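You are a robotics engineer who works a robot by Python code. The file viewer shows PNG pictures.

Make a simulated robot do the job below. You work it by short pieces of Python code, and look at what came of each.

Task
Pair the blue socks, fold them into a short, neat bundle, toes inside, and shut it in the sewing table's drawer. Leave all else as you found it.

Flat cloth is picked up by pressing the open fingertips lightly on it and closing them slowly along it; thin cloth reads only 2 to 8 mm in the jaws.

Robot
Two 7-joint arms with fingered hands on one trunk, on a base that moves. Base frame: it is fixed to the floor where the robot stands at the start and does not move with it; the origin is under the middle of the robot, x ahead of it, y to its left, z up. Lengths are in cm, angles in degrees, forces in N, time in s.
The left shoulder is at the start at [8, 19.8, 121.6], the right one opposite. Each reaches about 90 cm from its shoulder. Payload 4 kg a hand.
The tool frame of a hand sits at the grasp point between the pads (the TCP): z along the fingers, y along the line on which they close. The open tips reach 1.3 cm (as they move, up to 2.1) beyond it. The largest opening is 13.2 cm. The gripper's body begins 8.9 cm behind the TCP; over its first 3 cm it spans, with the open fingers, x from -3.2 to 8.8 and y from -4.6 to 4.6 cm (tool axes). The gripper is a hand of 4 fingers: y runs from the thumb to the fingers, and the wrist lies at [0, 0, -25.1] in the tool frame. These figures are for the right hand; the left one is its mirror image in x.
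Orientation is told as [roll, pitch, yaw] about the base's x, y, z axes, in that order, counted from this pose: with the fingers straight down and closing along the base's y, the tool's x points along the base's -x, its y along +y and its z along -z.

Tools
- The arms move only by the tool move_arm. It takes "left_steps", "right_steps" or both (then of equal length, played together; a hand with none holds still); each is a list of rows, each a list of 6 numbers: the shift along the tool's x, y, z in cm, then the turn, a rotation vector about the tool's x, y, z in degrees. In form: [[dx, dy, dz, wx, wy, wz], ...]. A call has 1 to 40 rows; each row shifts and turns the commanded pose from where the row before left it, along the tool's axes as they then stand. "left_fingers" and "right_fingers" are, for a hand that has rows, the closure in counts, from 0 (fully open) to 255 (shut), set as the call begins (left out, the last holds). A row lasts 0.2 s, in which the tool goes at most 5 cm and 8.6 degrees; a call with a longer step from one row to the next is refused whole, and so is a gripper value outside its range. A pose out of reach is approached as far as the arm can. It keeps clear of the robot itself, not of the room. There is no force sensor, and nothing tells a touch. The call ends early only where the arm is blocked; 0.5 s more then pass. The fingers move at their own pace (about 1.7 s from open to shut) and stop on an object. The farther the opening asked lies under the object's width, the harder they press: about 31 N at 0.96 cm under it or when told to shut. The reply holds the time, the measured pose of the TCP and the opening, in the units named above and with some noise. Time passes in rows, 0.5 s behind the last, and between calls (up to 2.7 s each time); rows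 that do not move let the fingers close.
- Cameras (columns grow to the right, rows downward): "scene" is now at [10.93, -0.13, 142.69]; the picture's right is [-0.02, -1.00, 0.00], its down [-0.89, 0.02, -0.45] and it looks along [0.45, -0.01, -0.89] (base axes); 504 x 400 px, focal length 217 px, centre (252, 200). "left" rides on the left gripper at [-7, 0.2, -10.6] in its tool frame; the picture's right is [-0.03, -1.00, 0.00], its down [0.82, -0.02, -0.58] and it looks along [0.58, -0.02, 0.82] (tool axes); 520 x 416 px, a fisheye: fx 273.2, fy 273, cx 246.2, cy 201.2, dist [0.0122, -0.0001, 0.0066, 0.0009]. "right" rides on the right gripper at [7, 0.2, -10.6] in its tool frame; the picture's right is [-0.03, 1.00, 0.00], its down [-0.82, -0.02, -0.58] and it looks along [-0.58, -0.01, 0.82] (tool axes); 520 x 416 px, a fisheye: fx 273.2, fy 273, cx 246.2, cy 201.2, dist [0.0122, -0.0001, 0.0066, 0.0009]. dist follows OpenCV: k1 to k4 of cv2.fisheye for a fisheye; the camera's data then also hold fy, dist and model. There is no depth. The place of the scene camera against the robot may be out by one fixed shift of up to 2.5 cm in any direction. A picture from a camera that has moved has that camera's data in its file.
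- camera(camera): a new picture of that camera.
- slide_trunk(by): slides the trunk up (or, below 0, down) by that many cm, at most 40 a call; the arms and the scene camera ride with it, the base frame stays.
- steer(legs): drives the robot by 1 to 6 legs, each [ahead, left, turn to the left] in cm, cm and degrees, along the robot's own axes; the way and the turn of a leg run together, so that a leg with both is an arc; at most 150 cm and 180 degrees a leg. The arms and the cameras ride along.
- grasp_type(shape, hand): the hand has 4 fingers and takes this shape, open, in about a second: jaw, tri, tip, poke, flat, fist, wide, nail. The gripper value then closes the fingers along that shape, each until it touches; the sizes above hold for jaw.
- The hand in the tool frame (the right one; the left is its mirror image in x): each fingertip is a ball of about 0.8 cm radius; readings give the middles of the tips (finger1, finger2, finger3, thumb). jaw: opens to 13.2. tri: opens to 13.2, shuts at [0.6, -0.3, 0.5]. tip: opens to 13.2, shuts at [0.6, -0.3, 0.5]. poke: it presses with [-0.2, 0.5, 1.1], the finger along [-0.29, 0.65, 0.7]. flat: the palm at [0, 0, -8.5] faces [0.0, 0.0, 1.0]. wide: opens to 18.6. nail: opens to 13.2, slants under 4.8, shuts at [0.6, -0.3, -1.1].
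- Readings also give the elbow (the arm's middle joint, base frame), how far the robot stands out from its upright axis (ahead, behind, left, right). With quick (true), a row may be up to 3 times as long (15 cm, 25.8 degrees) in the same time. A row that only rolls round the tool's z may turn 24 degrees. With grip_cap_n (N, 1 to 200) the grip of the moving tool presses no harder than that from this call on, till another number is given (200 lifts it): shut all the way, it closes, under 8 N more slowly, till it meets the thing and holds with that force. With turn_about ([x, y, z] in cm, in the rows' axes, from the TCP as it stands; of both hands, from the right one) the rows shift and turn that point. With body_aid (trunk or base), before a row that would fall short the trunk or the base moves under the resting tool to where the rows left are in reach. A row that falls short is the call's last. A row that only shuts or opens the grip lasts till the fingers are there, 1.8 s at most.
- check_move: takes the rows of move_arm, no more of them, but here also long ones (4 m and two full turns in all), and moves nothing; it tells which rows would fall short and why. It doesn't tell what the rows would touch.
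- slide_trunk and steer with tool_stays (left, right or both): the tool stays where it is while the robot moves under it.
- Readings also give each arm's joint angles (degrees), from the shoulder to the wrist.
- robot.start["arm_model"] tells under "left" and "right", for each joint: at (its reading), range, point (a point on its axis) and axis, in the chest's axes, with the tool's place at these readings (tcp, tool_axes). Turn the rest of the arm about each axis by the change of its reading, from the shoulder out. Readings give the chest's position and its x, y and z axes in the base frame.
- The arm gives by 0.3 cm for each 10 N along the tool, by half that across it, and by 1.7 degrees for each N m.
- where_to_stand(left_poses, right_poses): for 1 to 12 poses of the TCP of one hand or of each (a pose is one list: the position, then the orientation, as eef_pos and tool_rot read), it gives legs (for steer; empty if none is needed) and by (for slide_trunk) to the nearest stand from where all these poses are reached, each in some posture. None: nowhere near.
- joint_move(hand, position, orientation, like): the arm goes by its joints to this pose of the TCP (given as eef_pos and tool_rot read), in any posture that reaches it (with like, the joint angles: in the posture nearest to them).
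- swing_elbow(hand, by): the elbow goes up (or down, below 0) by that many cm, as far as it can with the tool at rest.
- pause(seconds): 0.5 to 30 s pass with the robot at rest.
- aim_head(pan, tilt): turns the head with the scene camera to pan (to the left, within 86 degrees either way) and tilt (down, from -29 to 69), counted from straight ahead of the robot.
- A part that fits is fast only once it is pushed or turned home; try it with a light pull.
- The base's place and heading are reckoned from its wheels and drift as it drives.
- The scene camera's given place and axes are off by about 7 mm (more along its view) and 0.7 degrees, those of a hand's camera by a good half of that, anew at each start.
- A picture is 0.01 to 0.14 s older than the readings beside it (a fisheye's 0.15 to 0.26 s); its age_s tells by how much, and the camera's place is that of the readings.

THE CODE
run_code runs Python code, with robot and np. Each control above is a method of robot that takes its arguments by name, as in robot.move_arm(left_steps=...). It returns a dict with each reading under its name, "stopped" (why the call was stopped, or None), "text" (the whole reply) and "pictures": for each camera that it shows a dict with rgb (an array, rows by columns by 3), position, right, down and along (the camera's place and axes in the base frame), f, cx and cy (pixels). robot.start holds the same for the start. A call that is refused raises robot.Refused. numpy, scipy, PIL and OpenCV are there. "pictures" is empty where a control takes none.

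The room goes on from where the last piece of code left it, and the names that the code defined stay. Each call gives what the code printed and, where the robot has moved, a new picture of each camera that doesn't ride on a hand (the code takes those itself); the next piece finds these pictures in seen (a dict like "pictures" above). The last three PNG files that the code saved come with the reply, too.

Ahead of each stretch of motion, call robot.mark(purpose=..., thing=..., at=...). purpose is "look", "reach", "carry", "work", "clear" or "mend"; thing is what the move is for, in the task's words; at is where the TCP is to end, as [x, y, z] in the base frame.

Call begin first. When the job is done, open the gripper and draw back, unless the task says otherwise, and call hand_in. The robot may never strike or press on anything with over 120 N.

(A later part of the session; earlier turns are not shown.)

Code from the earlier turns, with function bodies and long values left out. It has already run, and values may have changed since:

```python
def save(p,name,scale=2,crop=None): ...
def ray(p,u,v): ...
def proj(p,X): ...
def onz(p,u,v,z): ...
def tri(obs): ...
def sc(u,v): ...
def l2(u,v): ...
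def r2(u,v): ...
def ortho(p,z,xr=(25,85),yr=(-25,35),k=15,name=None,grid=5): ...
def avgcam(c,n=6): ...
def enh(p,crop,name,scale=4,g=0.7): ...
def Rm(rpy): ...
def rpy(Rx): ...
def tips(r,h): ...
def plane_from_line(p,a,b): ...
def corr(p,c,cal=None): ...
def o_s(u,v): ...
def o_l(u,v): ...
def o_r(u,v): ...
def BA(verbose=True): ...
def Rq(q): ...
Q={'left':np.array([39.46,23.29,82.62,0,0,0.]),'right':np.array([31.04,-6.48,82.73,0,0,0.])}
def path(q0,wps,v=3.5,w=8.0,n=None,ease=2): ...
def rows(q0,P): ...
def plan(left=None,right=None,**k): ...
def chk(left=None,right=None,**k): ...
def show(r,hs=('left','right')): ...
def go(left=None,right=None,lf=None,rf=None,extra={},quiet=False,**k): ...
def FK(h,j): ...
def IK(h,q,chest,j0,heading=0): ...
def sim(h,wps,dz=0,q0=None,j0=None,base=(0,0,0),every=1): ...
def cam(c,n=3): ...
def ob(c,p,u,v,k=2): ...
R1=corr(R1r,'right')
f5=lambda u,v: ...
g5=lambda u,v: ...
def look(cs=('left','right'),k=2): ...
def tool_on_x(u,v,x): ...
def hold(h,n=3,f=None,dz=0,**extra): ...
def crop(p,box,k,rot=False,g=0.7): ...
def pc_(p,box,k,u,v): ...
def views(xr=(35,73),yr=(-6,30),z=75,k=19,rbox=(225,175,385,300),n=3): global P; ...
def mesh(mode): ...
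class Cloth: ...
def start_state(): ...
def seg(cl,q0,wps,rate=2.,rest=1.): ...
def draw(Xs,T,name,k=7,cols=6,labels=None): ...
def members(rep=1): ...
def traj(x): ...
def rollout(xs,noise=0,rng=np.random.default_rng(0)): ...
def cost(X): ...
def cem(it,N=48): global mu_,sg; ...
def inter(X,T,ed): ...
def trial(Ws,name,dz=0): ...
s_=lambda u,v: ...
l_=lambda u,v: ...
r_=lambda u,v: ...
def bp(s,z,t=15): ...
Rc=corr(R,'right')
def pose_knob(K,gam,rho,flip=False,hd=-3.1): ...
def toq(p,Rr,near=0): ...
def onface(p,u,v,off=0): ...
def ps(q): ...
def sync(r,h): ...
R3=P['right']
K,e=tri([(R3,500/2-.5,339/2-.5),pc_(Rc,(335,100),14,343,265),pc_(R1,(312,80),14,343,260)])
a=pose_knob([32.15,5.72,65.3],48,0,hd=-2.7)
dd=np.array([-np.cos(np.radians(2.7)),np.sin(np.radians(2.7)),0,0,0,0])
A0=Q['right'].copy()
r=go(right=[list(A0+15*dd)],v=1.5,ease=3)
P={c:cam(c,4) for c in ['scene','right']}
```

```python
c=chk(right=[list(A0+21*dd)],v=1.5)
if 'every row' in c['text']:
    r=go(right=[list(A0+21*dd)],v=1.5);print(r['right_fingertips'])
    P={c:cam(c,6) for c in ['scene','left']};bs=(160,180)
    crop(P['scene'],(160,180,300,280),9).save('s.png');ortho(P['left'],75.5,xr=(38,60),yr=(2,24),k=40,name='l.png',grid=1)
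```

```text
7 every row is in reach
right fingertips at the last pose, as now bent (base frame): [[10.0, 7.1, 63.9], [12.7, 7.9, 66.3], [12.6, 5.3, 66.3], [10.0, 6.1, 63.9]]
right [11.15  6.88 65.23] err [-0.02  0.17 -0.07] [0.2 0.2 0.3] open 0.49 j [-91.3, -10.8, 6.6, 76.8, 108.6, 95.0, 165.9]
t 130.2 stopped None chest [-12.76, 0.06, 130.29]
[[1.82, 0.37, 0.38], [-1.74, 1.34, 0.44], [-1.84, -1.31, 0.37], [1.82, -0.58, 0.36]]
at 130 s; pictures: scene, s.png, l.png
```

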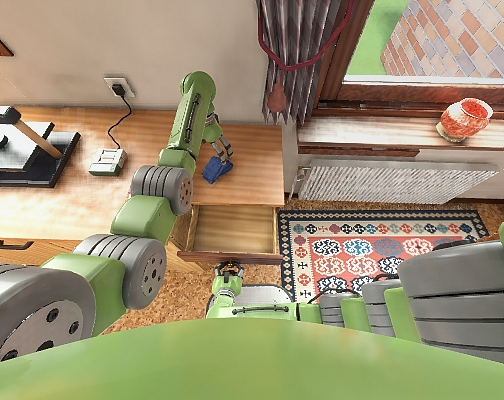

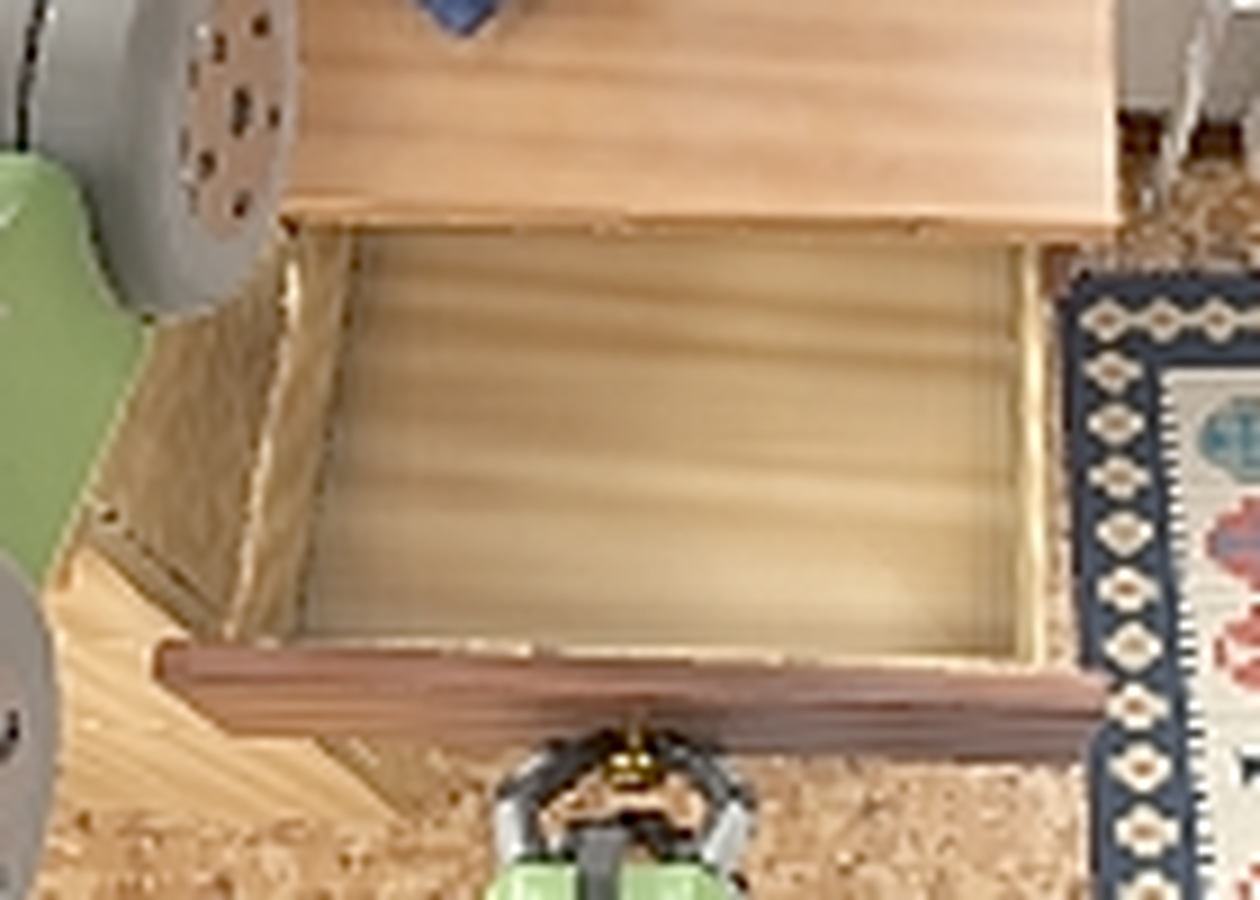

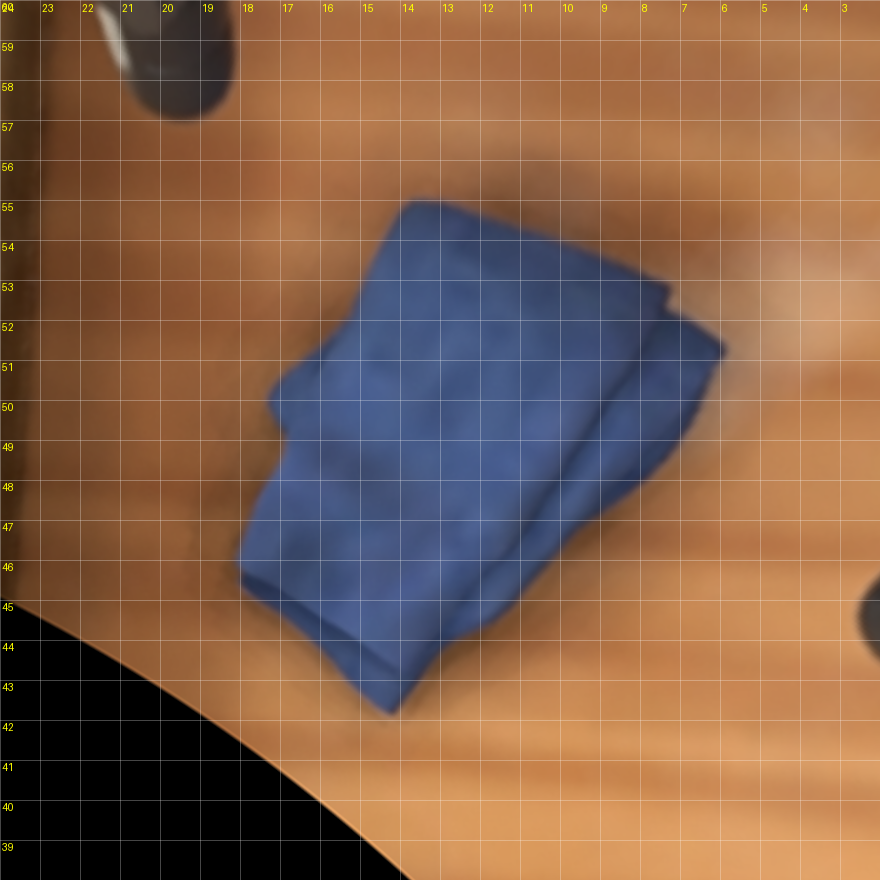

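```python
robot.mark(purpose="reach",thing="bundle of blue socks",at=[49.6,12.1,75.3])
c=chk(left=[[49.6,12.0,75.25,-216,0,0]],v=2.2)
if 'every row' in c['text']:
    r=go(left=[[49.6,12.0,75.25,-216,0,0]],v=2.2,ease=3);print(r['left_fingertips'])
    P={c:cam(c,2) for c in ['left']};crop(P['left'],(0,0,520,416),2,g=.6).save('r.png')
    r=hold('left',3,f=100,grip_cap_n=200)
    r=hold('left',2,f=135)
    P={c:cam(c,2) for c in ['left','scene']};crop(P['left'],(0,0,520,416),2,g=.6).save('l.png');crop(P['scene'],(185,135,255,200),12).save('s.png')
```

```text
7 every row is in reach
left fingertips at the last pose, as now bent (base frame): [[44.4, 8.0, 74.8], [47.4, 5.9, 74.7], [54.7, 16.1, 74.7], [51.8, 18.2, 74.8]]
left [49.62 12.15 75.32] err [0.02 0.15 0.07] [-0.1 -0.2 -0. ] open 10.97 j [-7.9, 37.4, 14.4, 28.5, 29.2, -96.0, -89.0]
t 132.2 stopped None chest [-12.81, 0.16, 130.22]
[[-1.84, 6.23, 0.5], [1.86, 6.34, 0.62], [1.71, -6.35, 0.52], [-1.79, -6.29, 0.46]]
left [49.61 12.18 75.32] err [0.01 0.18 0.07] [ 0.  -0.1  0. ] open 4.8 j [-8.0, 37.6, 14.2, 28.4, 29.0, -95.8, -89.0]
t 133.3 stopped None chest [-12.86, 0.16, 130.22]
[[-1.84, 1.88, 0.1], [1.84, 2.03, 0.16], [1.83, -2.06, 0.16], [-1.79, -3.39, 0.42]]
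left [49.87 12.08 75.52] err [0.27 0.08 0.27] [-0.6 -0.  -0. ] open 6.72 j [-7.9, 37.7, 14.3, 28.3, 29.5, -96.0, -89.1]
t 134.9 stopped None chest [-12.89, 0.08, 130.26]
[[-1.83, 4.56, 0.5], [1.78, 4.57, 0.49], [1.78, -3.96, 0.49], [-1.8, -3.85, 0.52]]
at 135 s; pictures: scene, r.png, l.png, s.png
```

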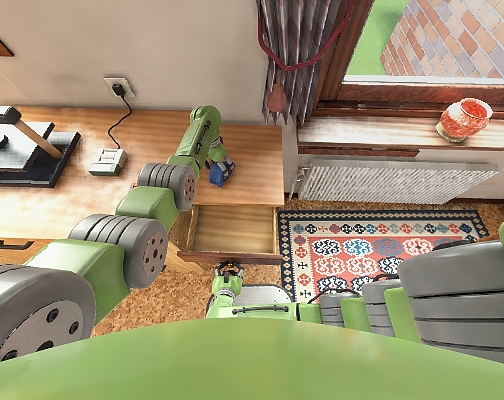

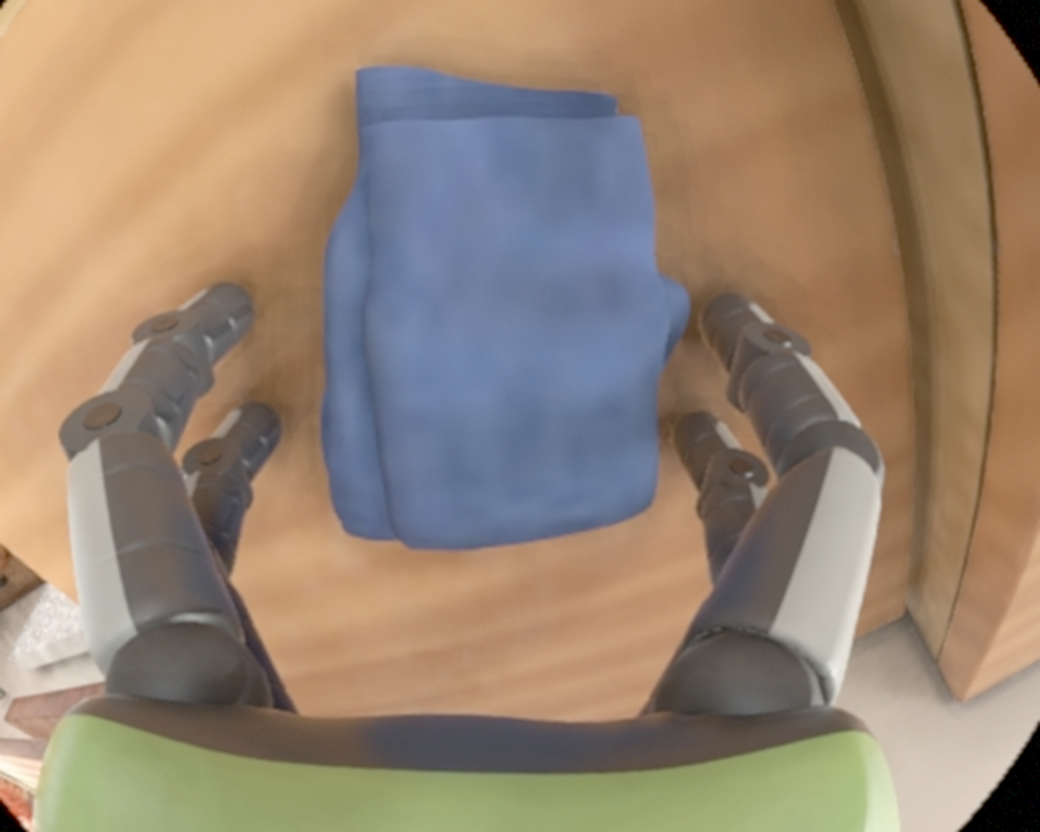

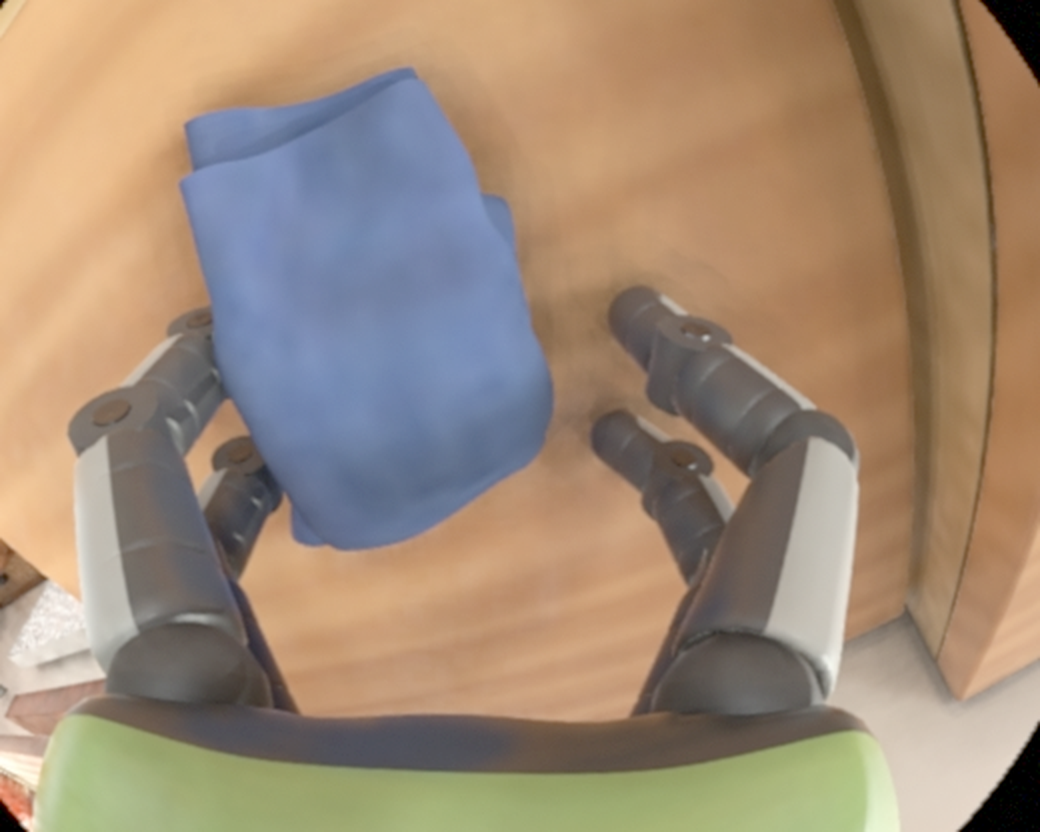

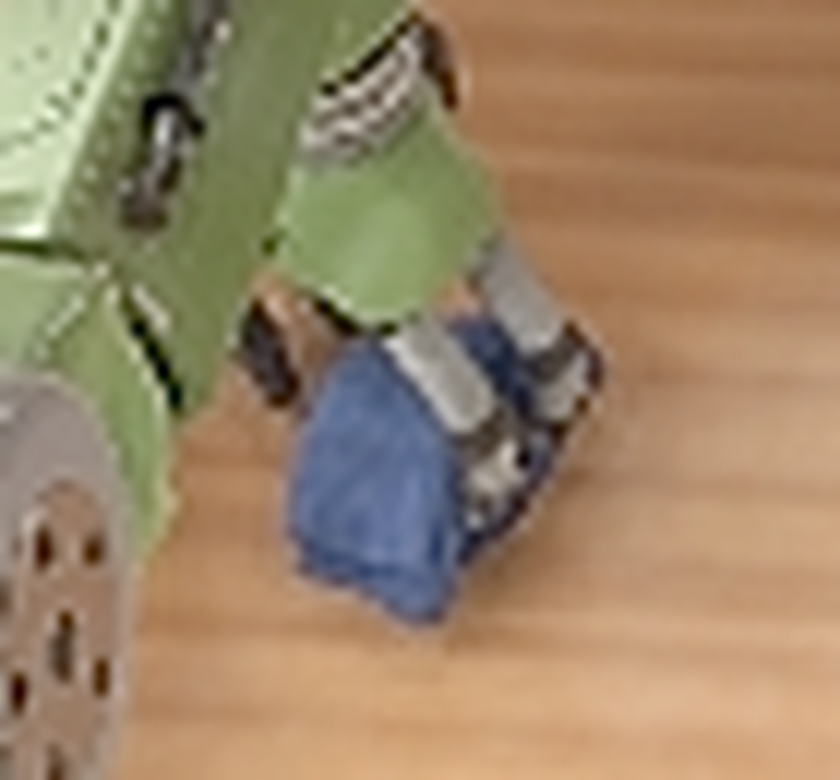

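```python
q=Q['left'].copy();ty=Rq(q)[:,1]
Pp=path(q,[list(q+np.r_[1.0*ty[:2],0.05,0,0,0])],n=5)
r=robot.move_arm(left_steps=rows(q,Pp),left_fingers=195,grip_cap_n=3);Q['left']=Pp[-1];show(r,['left']);print(r['left_fingertips'])
```

```text
left [49.13 11.17 75.42] err [ 0.12 -0.02  0.12] [-0.4  0.2  0.1] open 3.05 j [-8.8, 35.1, 16.5, 29.7, 30.1, -97.5, -87.5]
t 136.4 stopped None chest [-12.84, 0.07, 130.26]
[[-1.82, 2.53, 0.43], [1.8, 2.62, 0.36], [1.85, -1.85, 0.33], [-1.8, -1.81, 0.45]]
at 136 s; pictures: scene
```

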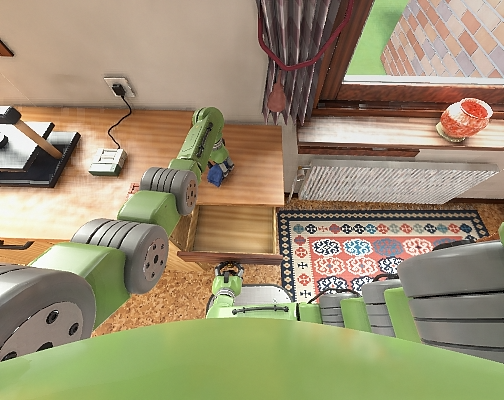

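```python
P={c:cam(c,2) for c in ['left','scene']};crop(P['left'],(0,0,520,416),2,g=.6).save('l.png');crop(P['scene'],(185,135,255,200),12).save('s.png')
```

```text
at 137 s; pictures: l.png, s.png
```

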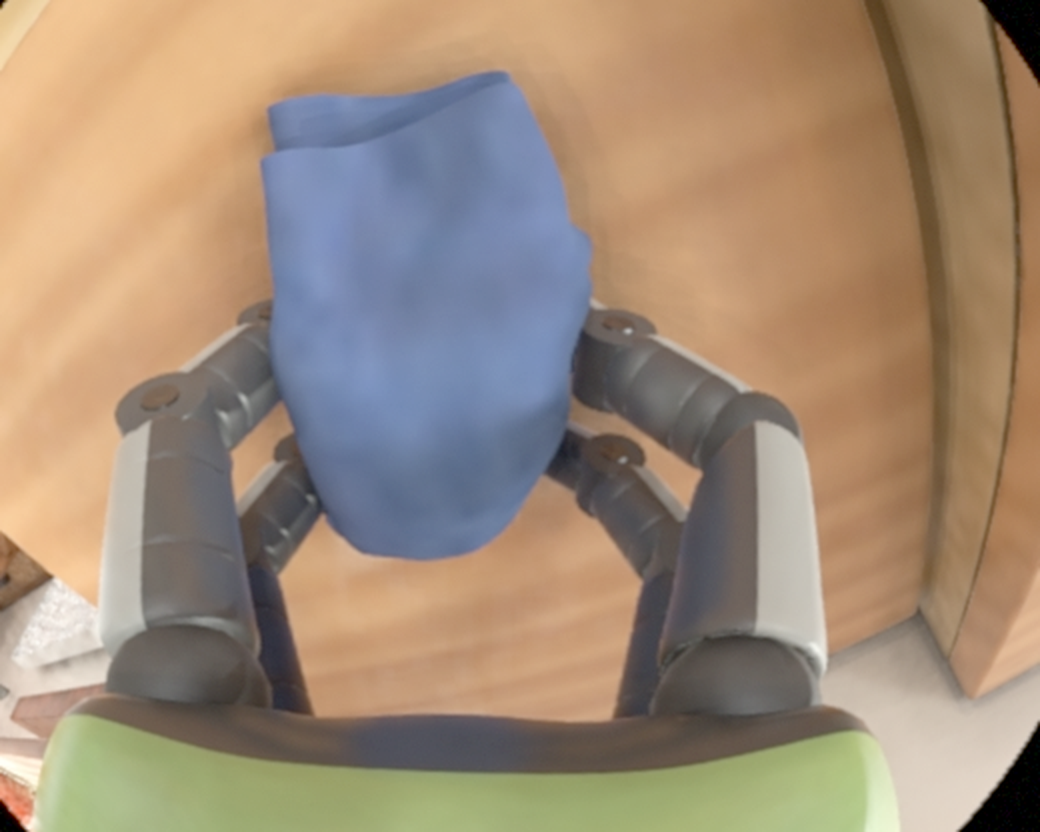

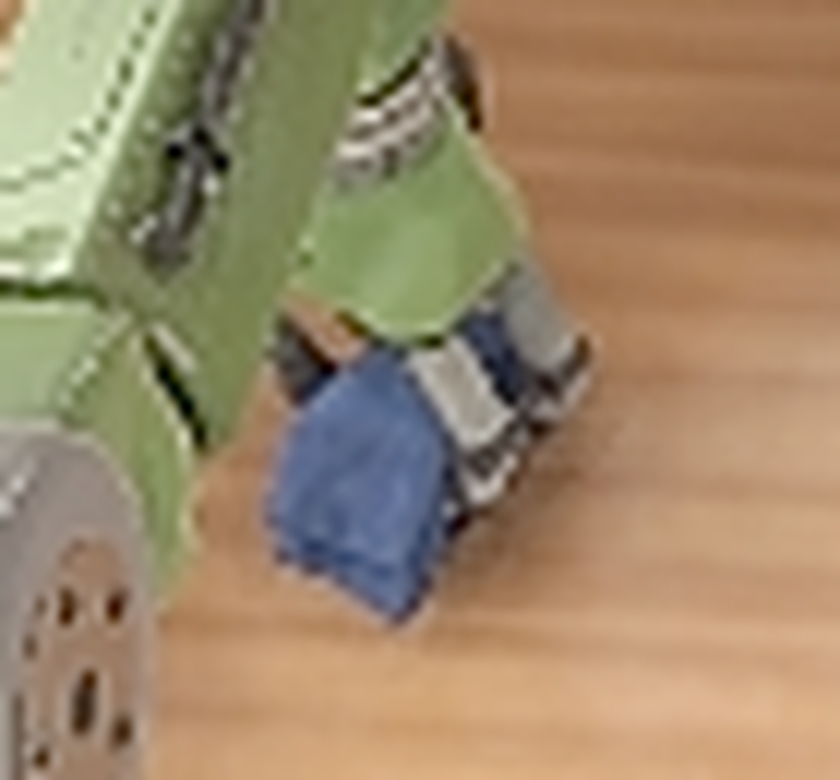

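```python
r=hold('left',3,f=235,grip_cap_n=4)
robot.mark(purpose="carry",thing="bundle of blue socks, into the drawer",at=[26,9,64])
q=Q['left'].copy()
r=go(left=[list(q+[-.3,0,4,0,0,0])],v=1.0);print(r['left_fingertips'])
P={c:cam(c,2) for c in ['left','scene','right']};crop(P['left'],(0,0,520,416),2,g=.6).save('l.png');crop(P['scene'],(185,135,255,200),12).save('s.png')
crop(P['right'],(240,295,340,365),10,g=.5).rotate(180).save('r.png')
```

```text
left [49.12 11.16 75.42] err [ 0.11 -0.03  0.12] [-0.4  0.2  0.1] open 1.81 j [-8.8, 35.1, 16.5, 29.8, 30.0, -97.5, -87.5]
t 137.7 stopped None chest [-12.86, 0.06, 130.26]
[[-1.81, 1.88, 0.4], [1.87, 1.83, 0.41], [1.83, -1.24, 0.41], [-1.76, -1.21, 0.4]]
left [48.88 11.53 79.19] err [ 0.17  0.34 -0.11] [-0.2  0.  -0. ] open 1.28 j [-8.9, 28.6, 26.3, 34.0, 34.5, -107.7, -82.7]
t 139.6 stopped None chest [-12.76, 0.1, 130.23]
[[-1.78, 1.63, 0.35], [1.72, 1.87, 0.45], [1.84, -0.93, 0.44], [-1.77, -0.78, 0.4]]
at 140 s; pictures: scene, l.png, s.png, r.png
```

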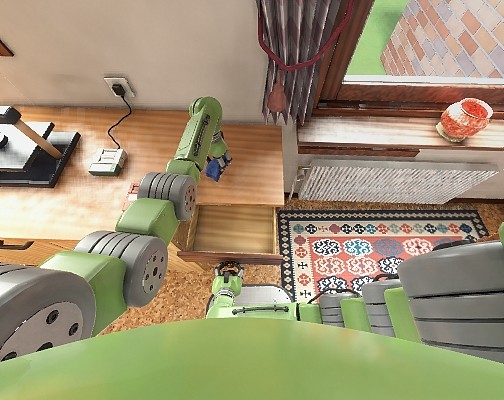

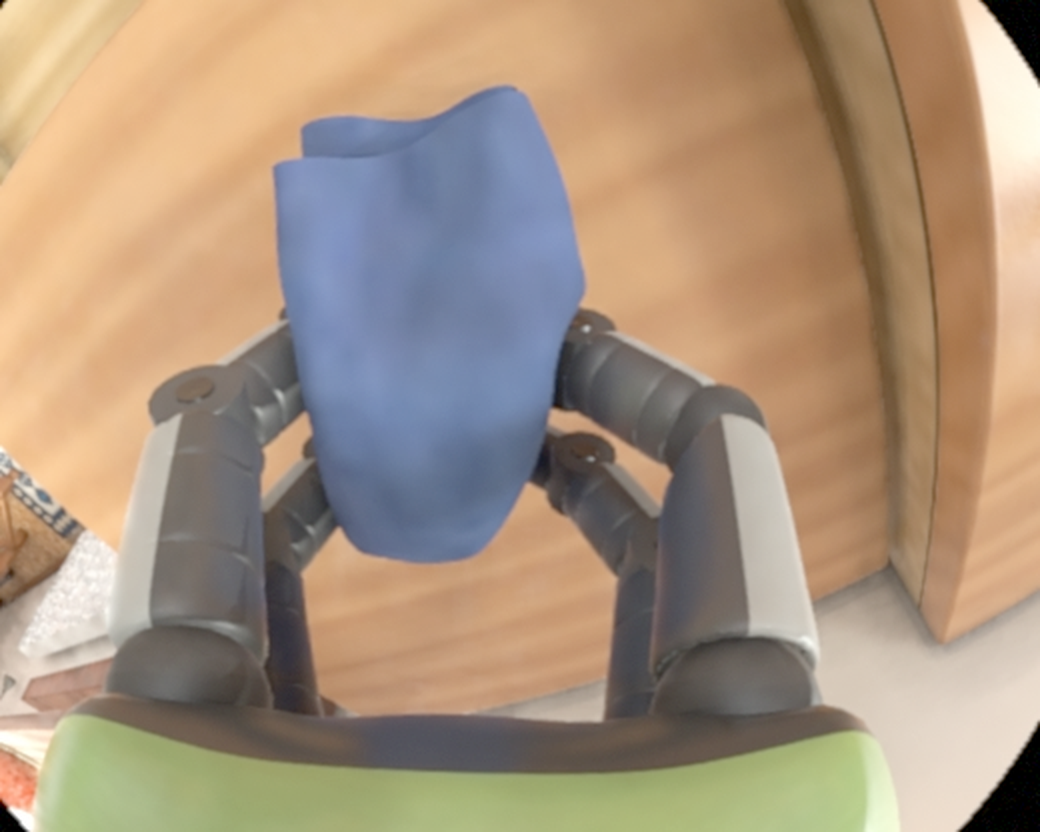

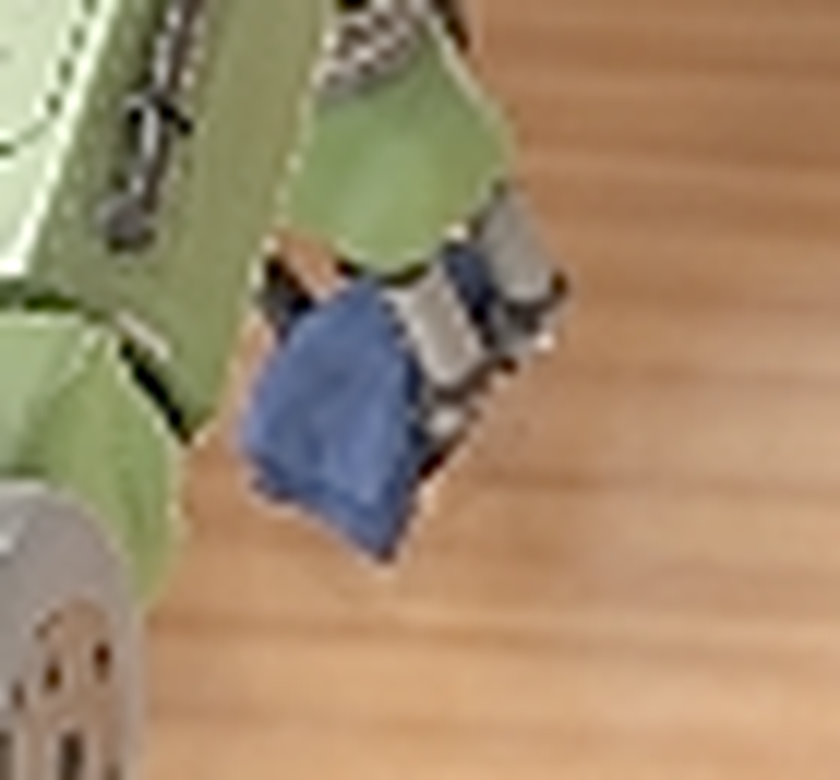

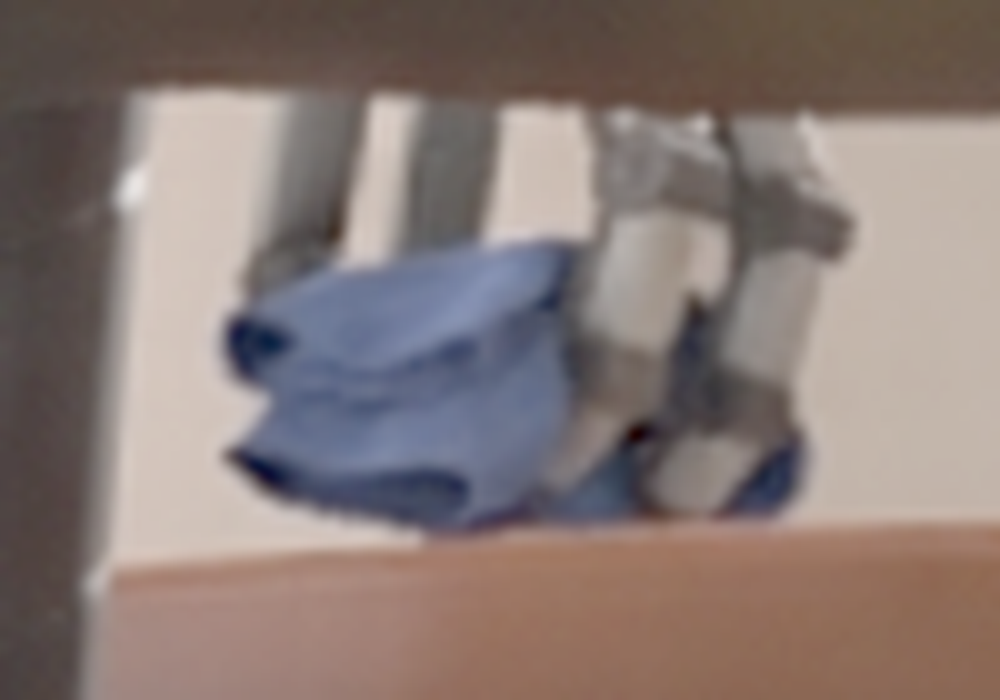

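```python
W=[[41,10.5,80.5,-205,0,0],[30,9,80.2,-186,0,0],[27.3,8.6,77,-183,0,0]]
c=chk(left=W+[[27.3,8.6,63,-183,0,0]],v=2.5,w=6)
if 'every row' in c['text']:
    r=go(left=W,v=2.3,w=6,ease=3);print(r['left_fingertips'])
    P0s=P['scene']
    P={c:cam(c,4) for c in ['left','scene']};crop(P['left'],(0,0,520,416),2,g=.7).save('l.png');crop(P['scene'],(160,180,300,280),9).save('s.png')
```

```text
17 every row is in reach
left fingertips at the last pose, as now bent (base frame): [[25.4, 7.1, 62.7], [29.0, 6.7, 62.7], [29.2, 9.5, 62.7], [25.5, 9.5, 62.7]]
left [27.27  8.71 77.06] err [-0.03  0.11  0.06] [-0.1  0.1 -0.3] open 1.28 j [-18.9, -27.7, 56.5, 67.7, 40.4, -119.1, -33.9]
t 143.5 stopped None chest [-12.85, 0.02, 130.23]
[[-1.78, 1.63, 0.35], [1.82, 1.77, 0.4], [1.84, -0.93, 0.44], [-1.77, -0.78, 0.4]]
at 143 s; pictures: scene, l.png, s.png
```

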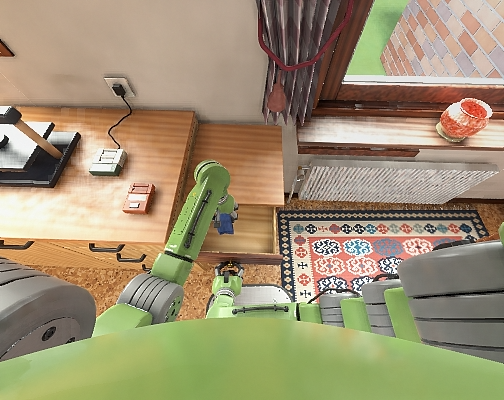

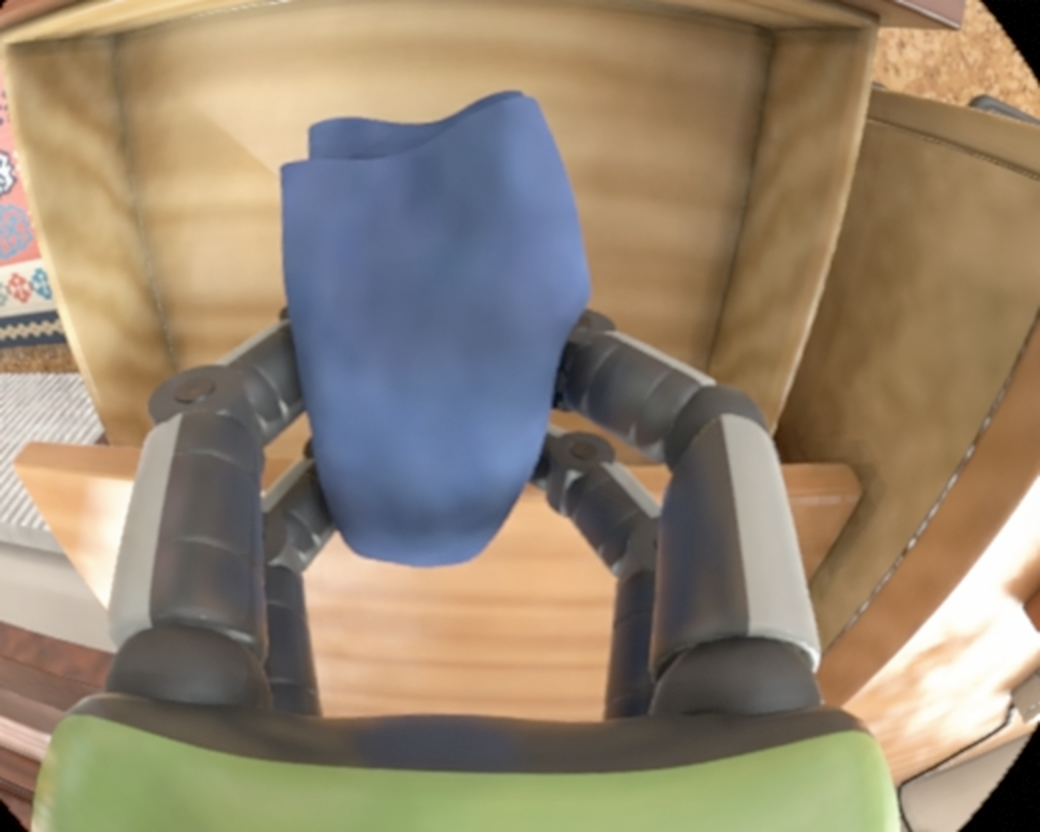

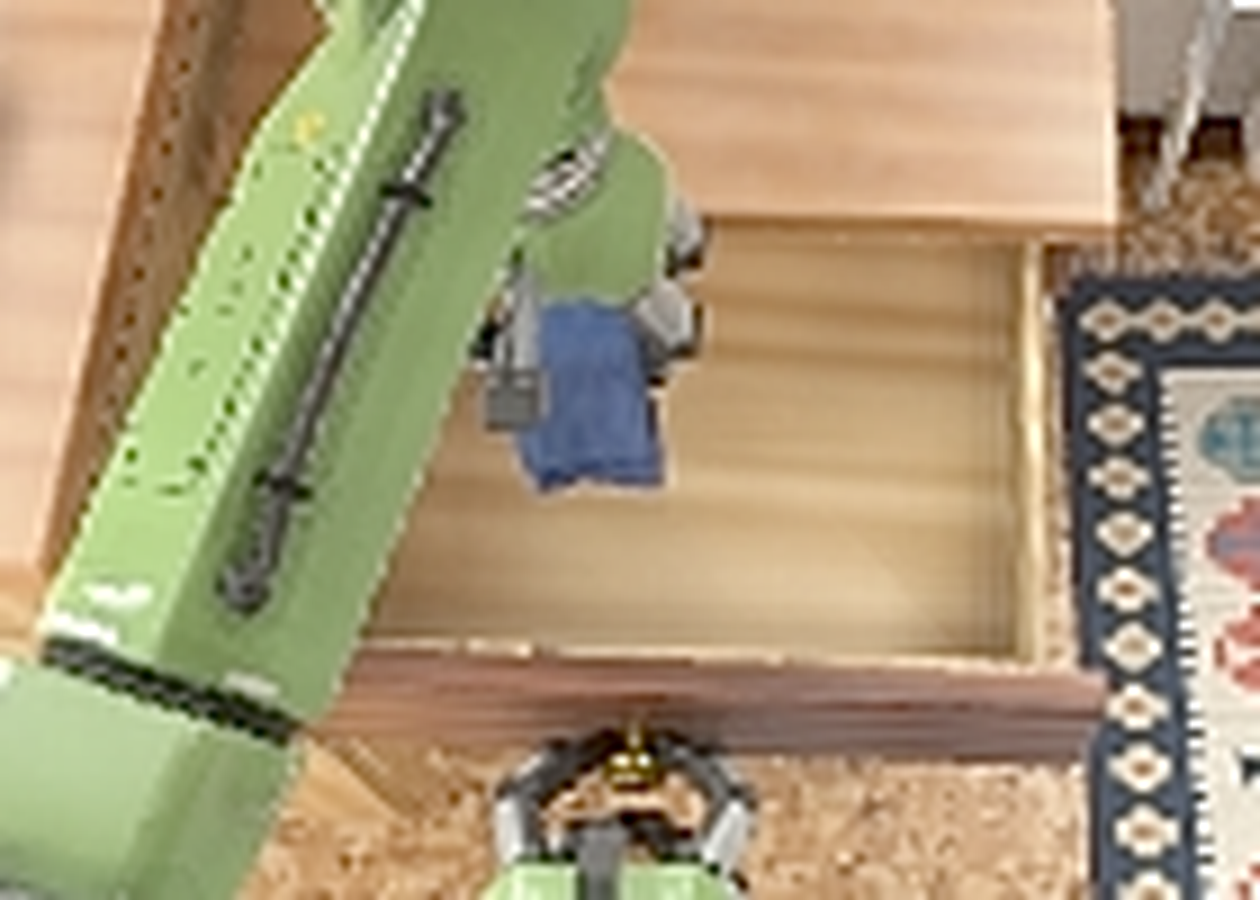

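```python
L4=P['left'];l_=lambda u,v:(L4,u/2-.5,v/2-.5);s_=lambda u,v:pc_(P0s,(160,180),9,u,v)
TLc=tri([l_(862,28),s_(238,638)]);TRc=tri([l_(12,46),s_(1018,660)]);print('top inner corners',TLc,TRc)
for T_,uv in ((TLc[0],(773,33)),(TRc[0],(115,36))):
    o,d=ray(*l_(*uv));t=((T_[:2]-o[:2])@d[:2])/(d[:2]@d[:2]);print('floor corner',(o+t*d).round(2))
for z in (61,62,63):
    print(z,'left wall foot',onz(*l_(745,215),z).round(1),onz(*s_(320,500),z).round(1),'right wall foot',onz(*l_(140,220),z).round(1),onz(*s_(997,500),z).round(1),'corners',onz(*l_(773,33),z).round(1),onz(*l_(115,36),z).round(1))
print('cuff end',tri([l_(283,168),pc_(P['scene'],(160,180),9,662,465)]),tri([l_(515,92),pc_(P['scene'],(160,180),9,542,488)]))
print('table edge',onz(*l_(16,468),74).round(1),onz(*l_(860,493),74).round(1))
```

```text
top inner corners (array([16.89, 23.31, 68.21]), [0.1, 0.1]) (array([15.18, -9.07, 69.68]), [0.13, 0.13])
floor corner [16.99 23.33 60.32]
floor corner [15.18 -9.07 62.55]
61 left wall foot [26.9 22.4 61. ] [25.2 22.4 61. ] right wall foot [ 25.4 -10.9  61. ] [24.5 -9.4 61. ] corners [17.1 23.  61. ] [ 14.9 -10.2  61. ]
62 left wall foot [26.6 22.  62. ] [24.9 22.2 62. ] right wall foot [ 25.2 -10.2  62. ] [24.2 -9.3 62. ] corners [17.2 22.5 62. ] [15.1 -9.5 62. ]
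63 left wall foot [26.3 21.5 63. ] [24.5 21.9 63. ] right wall foot [25.  -9.4 63. ] [23.9 -9.2 63. ] corners [17.3 22.  63. ] [15.3 -8.7 63. ]
cuff end (array([21.31,  5.02, 77.11]), [0.18, 0.18]) (array([20.32,  9.68, 77.07]), [0.03, 0.03])
table edge [ 32.7 -13.6  74. ] [34.7 24.5 74. ]
at 143 s; pictures: none, as the robot has not moved
```

```python
r=go(left=[[26.8,8.6,72,-183,0,0],[26.8,8.6,63.45,-183,0,0]],v=1.8,ease=4);print(r['left_fingertips'])
P={c:cam(c,3) for c in ['left','scene']};crop(P['left'],(0,0,520,416),2,g=.6).save('l.png');crop(P['scene'],(180,180,280,280),9).save('s.png')
```

```text
left [26.84  8.55 63.61] err [ 0.04 -0.05  0.16] [-0.1  0.  -0.3] open 1.29 j [-19.3, -15.0, 36.0, 55.2, 27.0, -90.8, -47.1]
t 146.1 stopped None chest [-12.87, 0.01, 130.24]
[[-1.81, 1.63, 0.33], [1.82, 1.77, 0.4], [1.84, -0.93, 0.44], [-1.79, -0.8, 0.24]]
at 146 s; pictures: scene, l.png, s.png
```

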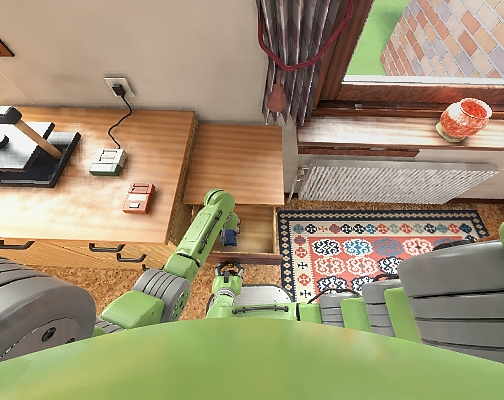

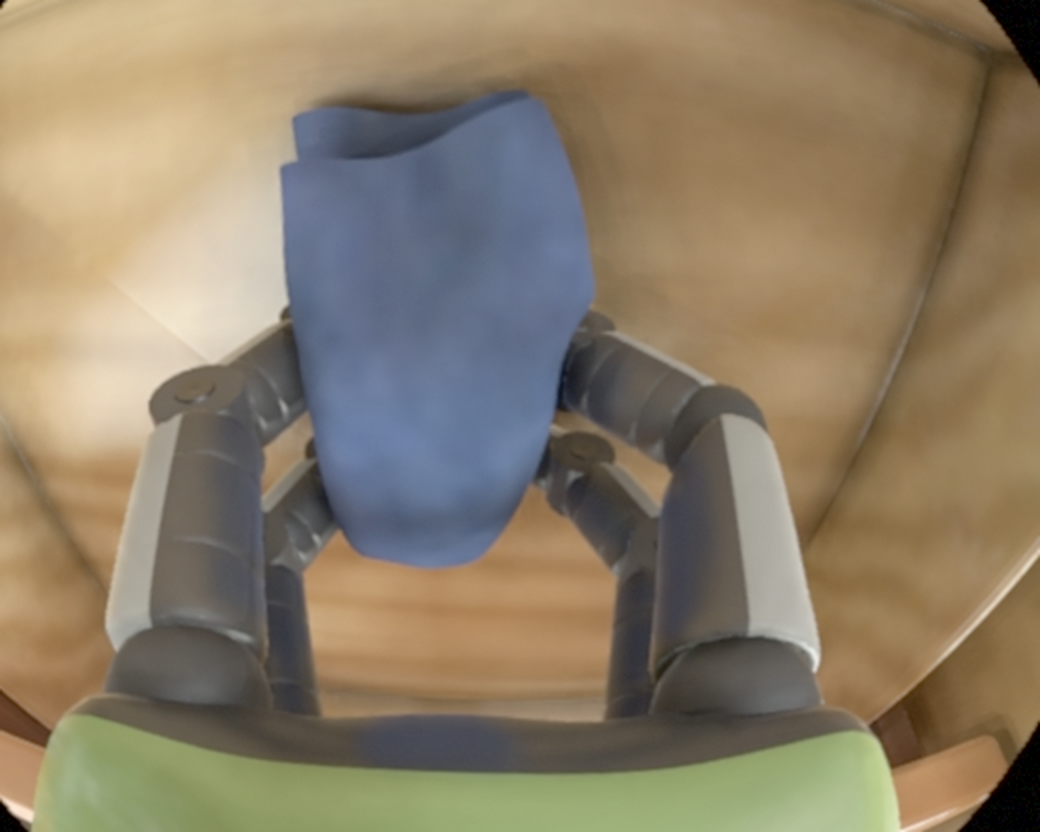

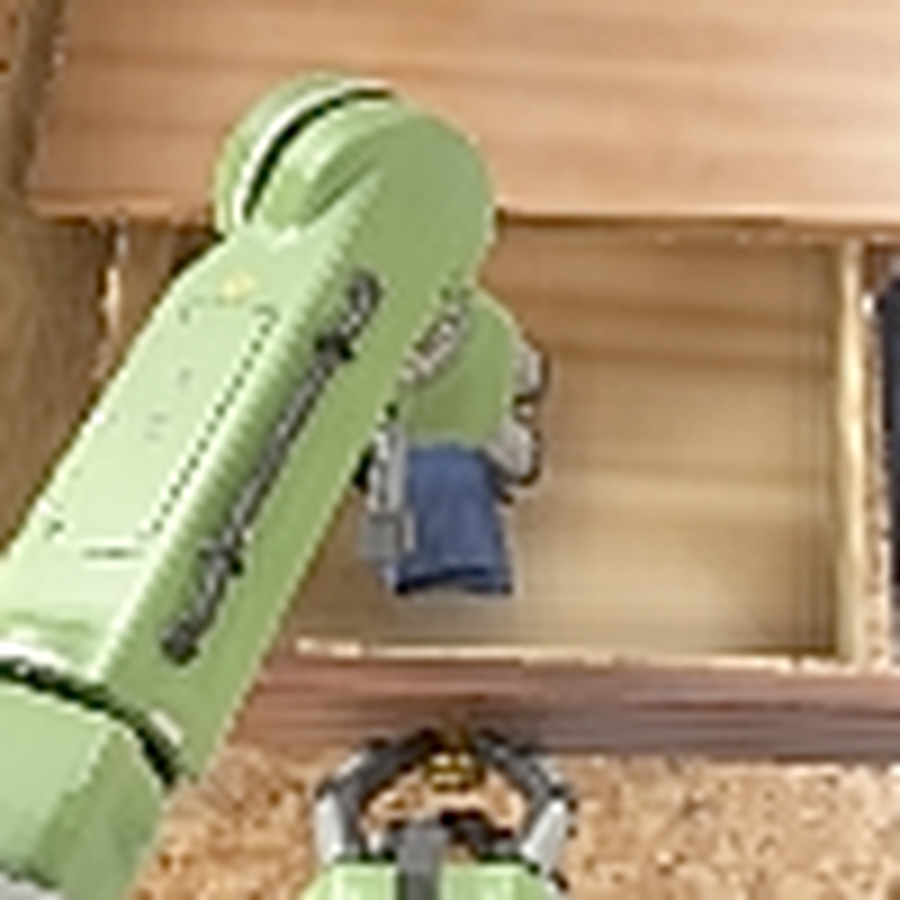

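```python
robot.mark(purpose="clear",thing="bundle of blue socks",at=[27,9,82])
r=hold('left',4,f=125,dz=-0.15,grip_cap_n=200)
P={c:cam(c,2) for c in ['left','scene']};crop(P['left'],(0,0,520,416),2,g=.6).save('l.png');crop(P['scene'],(200,200,270,270),12).save('s.png')
```

```text
left [26.95  8.61 63.64] err [0.15 0.01 0.34] [-0.5 -0.1 -0.3] open 6.99 j [-19.0, -15.0, 35.9, 55.3, 27.4, -90.5, -47.6]
t 148.3 stopped None chest [-13.1, 0.02, 130.13]
[[-1.82, 4.62, 0.5], [1.74, 4.35, 0.58], [1.81, -4.22, 0.51], [-1.79, -4.16, 0.53]]
at 149 s; pictures: scene, l.png, s.png
```

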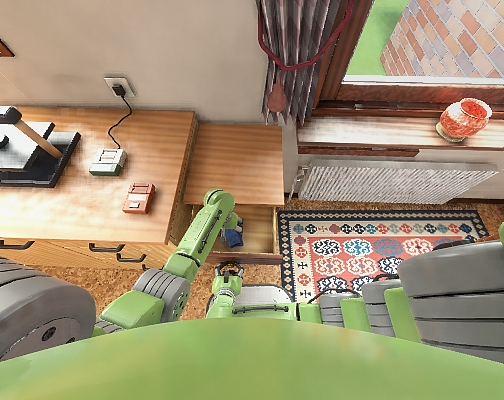

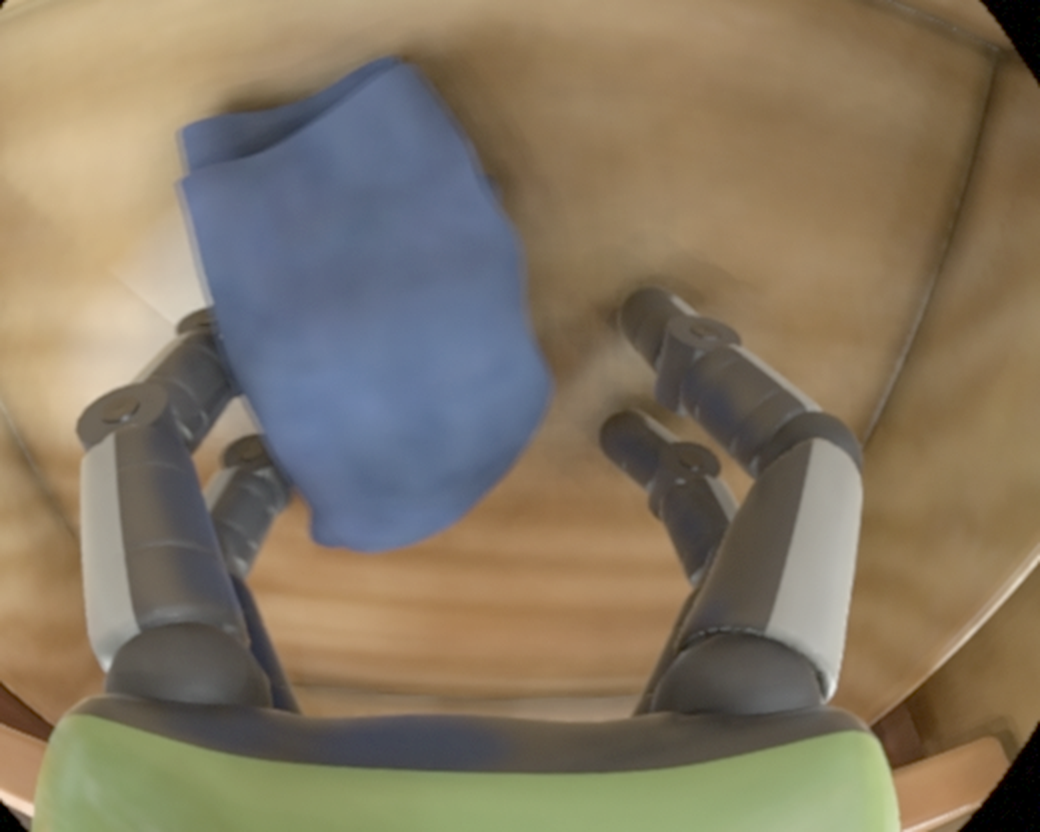

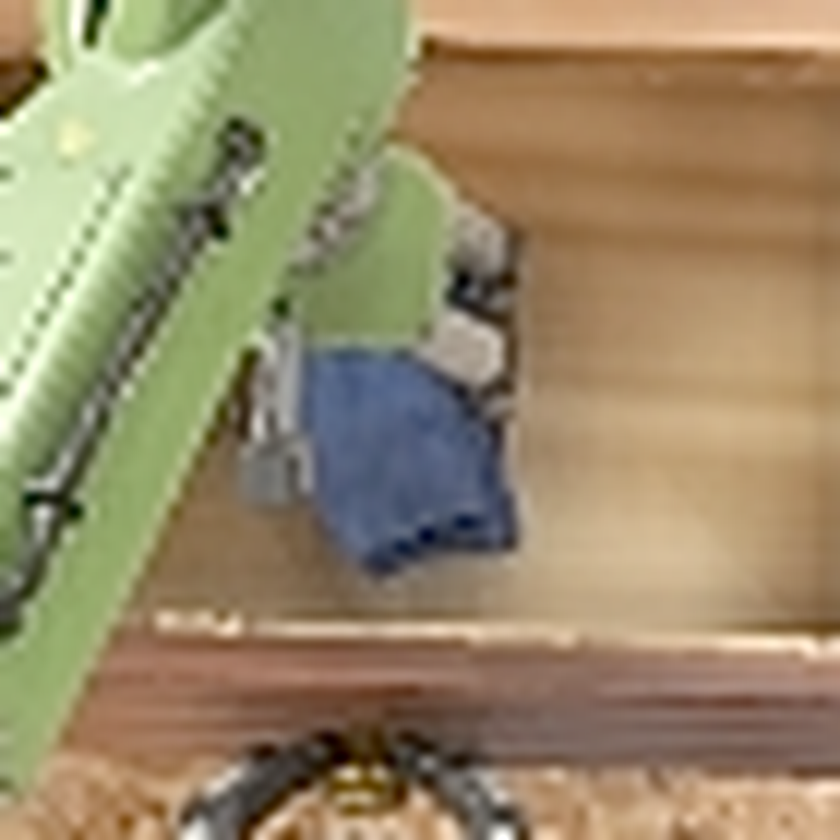

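```python
r=go(left=[[26.8,8.6,64.3,-183,0,0]],v=.6,ease=0)
r=go(left=[[26.8,7.3,64.5,-183,0,0]],n=5,lf=0);print(r['left_fingertips'])
P={c:cam(c,2) for c in ['left','scene']};crop(P['left'],(0,0,520,416),2,g=.6).save('l.png');crop(P['scene'],(200,200,270,270),12).save('s.png')
```

```text
left [26.99  8.62 64.25] err [ 0.19  0.02 -0.05] [ 0.   0.1 -0.1] open 6.69 j [-19.2, -15.9, 37.1, 56.0, 27.6, -92.2, -46.5]
t 149.5 stopped None chest [-12.93, 0.01, 130.2]
left [26.67  7.3  64.56] err [-0.13  0.    0.06] [-0.1  0.2 -0.3] open 13.11 j [-21.4, -15.5, 37.5, 55.6, 27.7, -92.7, -44.1]
t 150.9 stopped None chest [-12.93, 0.01, 130.21]
[[-1.83, 7.41, 0.45], [1.73, 7.35, 0.53], [1.8, -7.42, 0.42], [-1.83, -7.42, 0.49]]
at 151 s; pictures: scene, l.png, s.png
```

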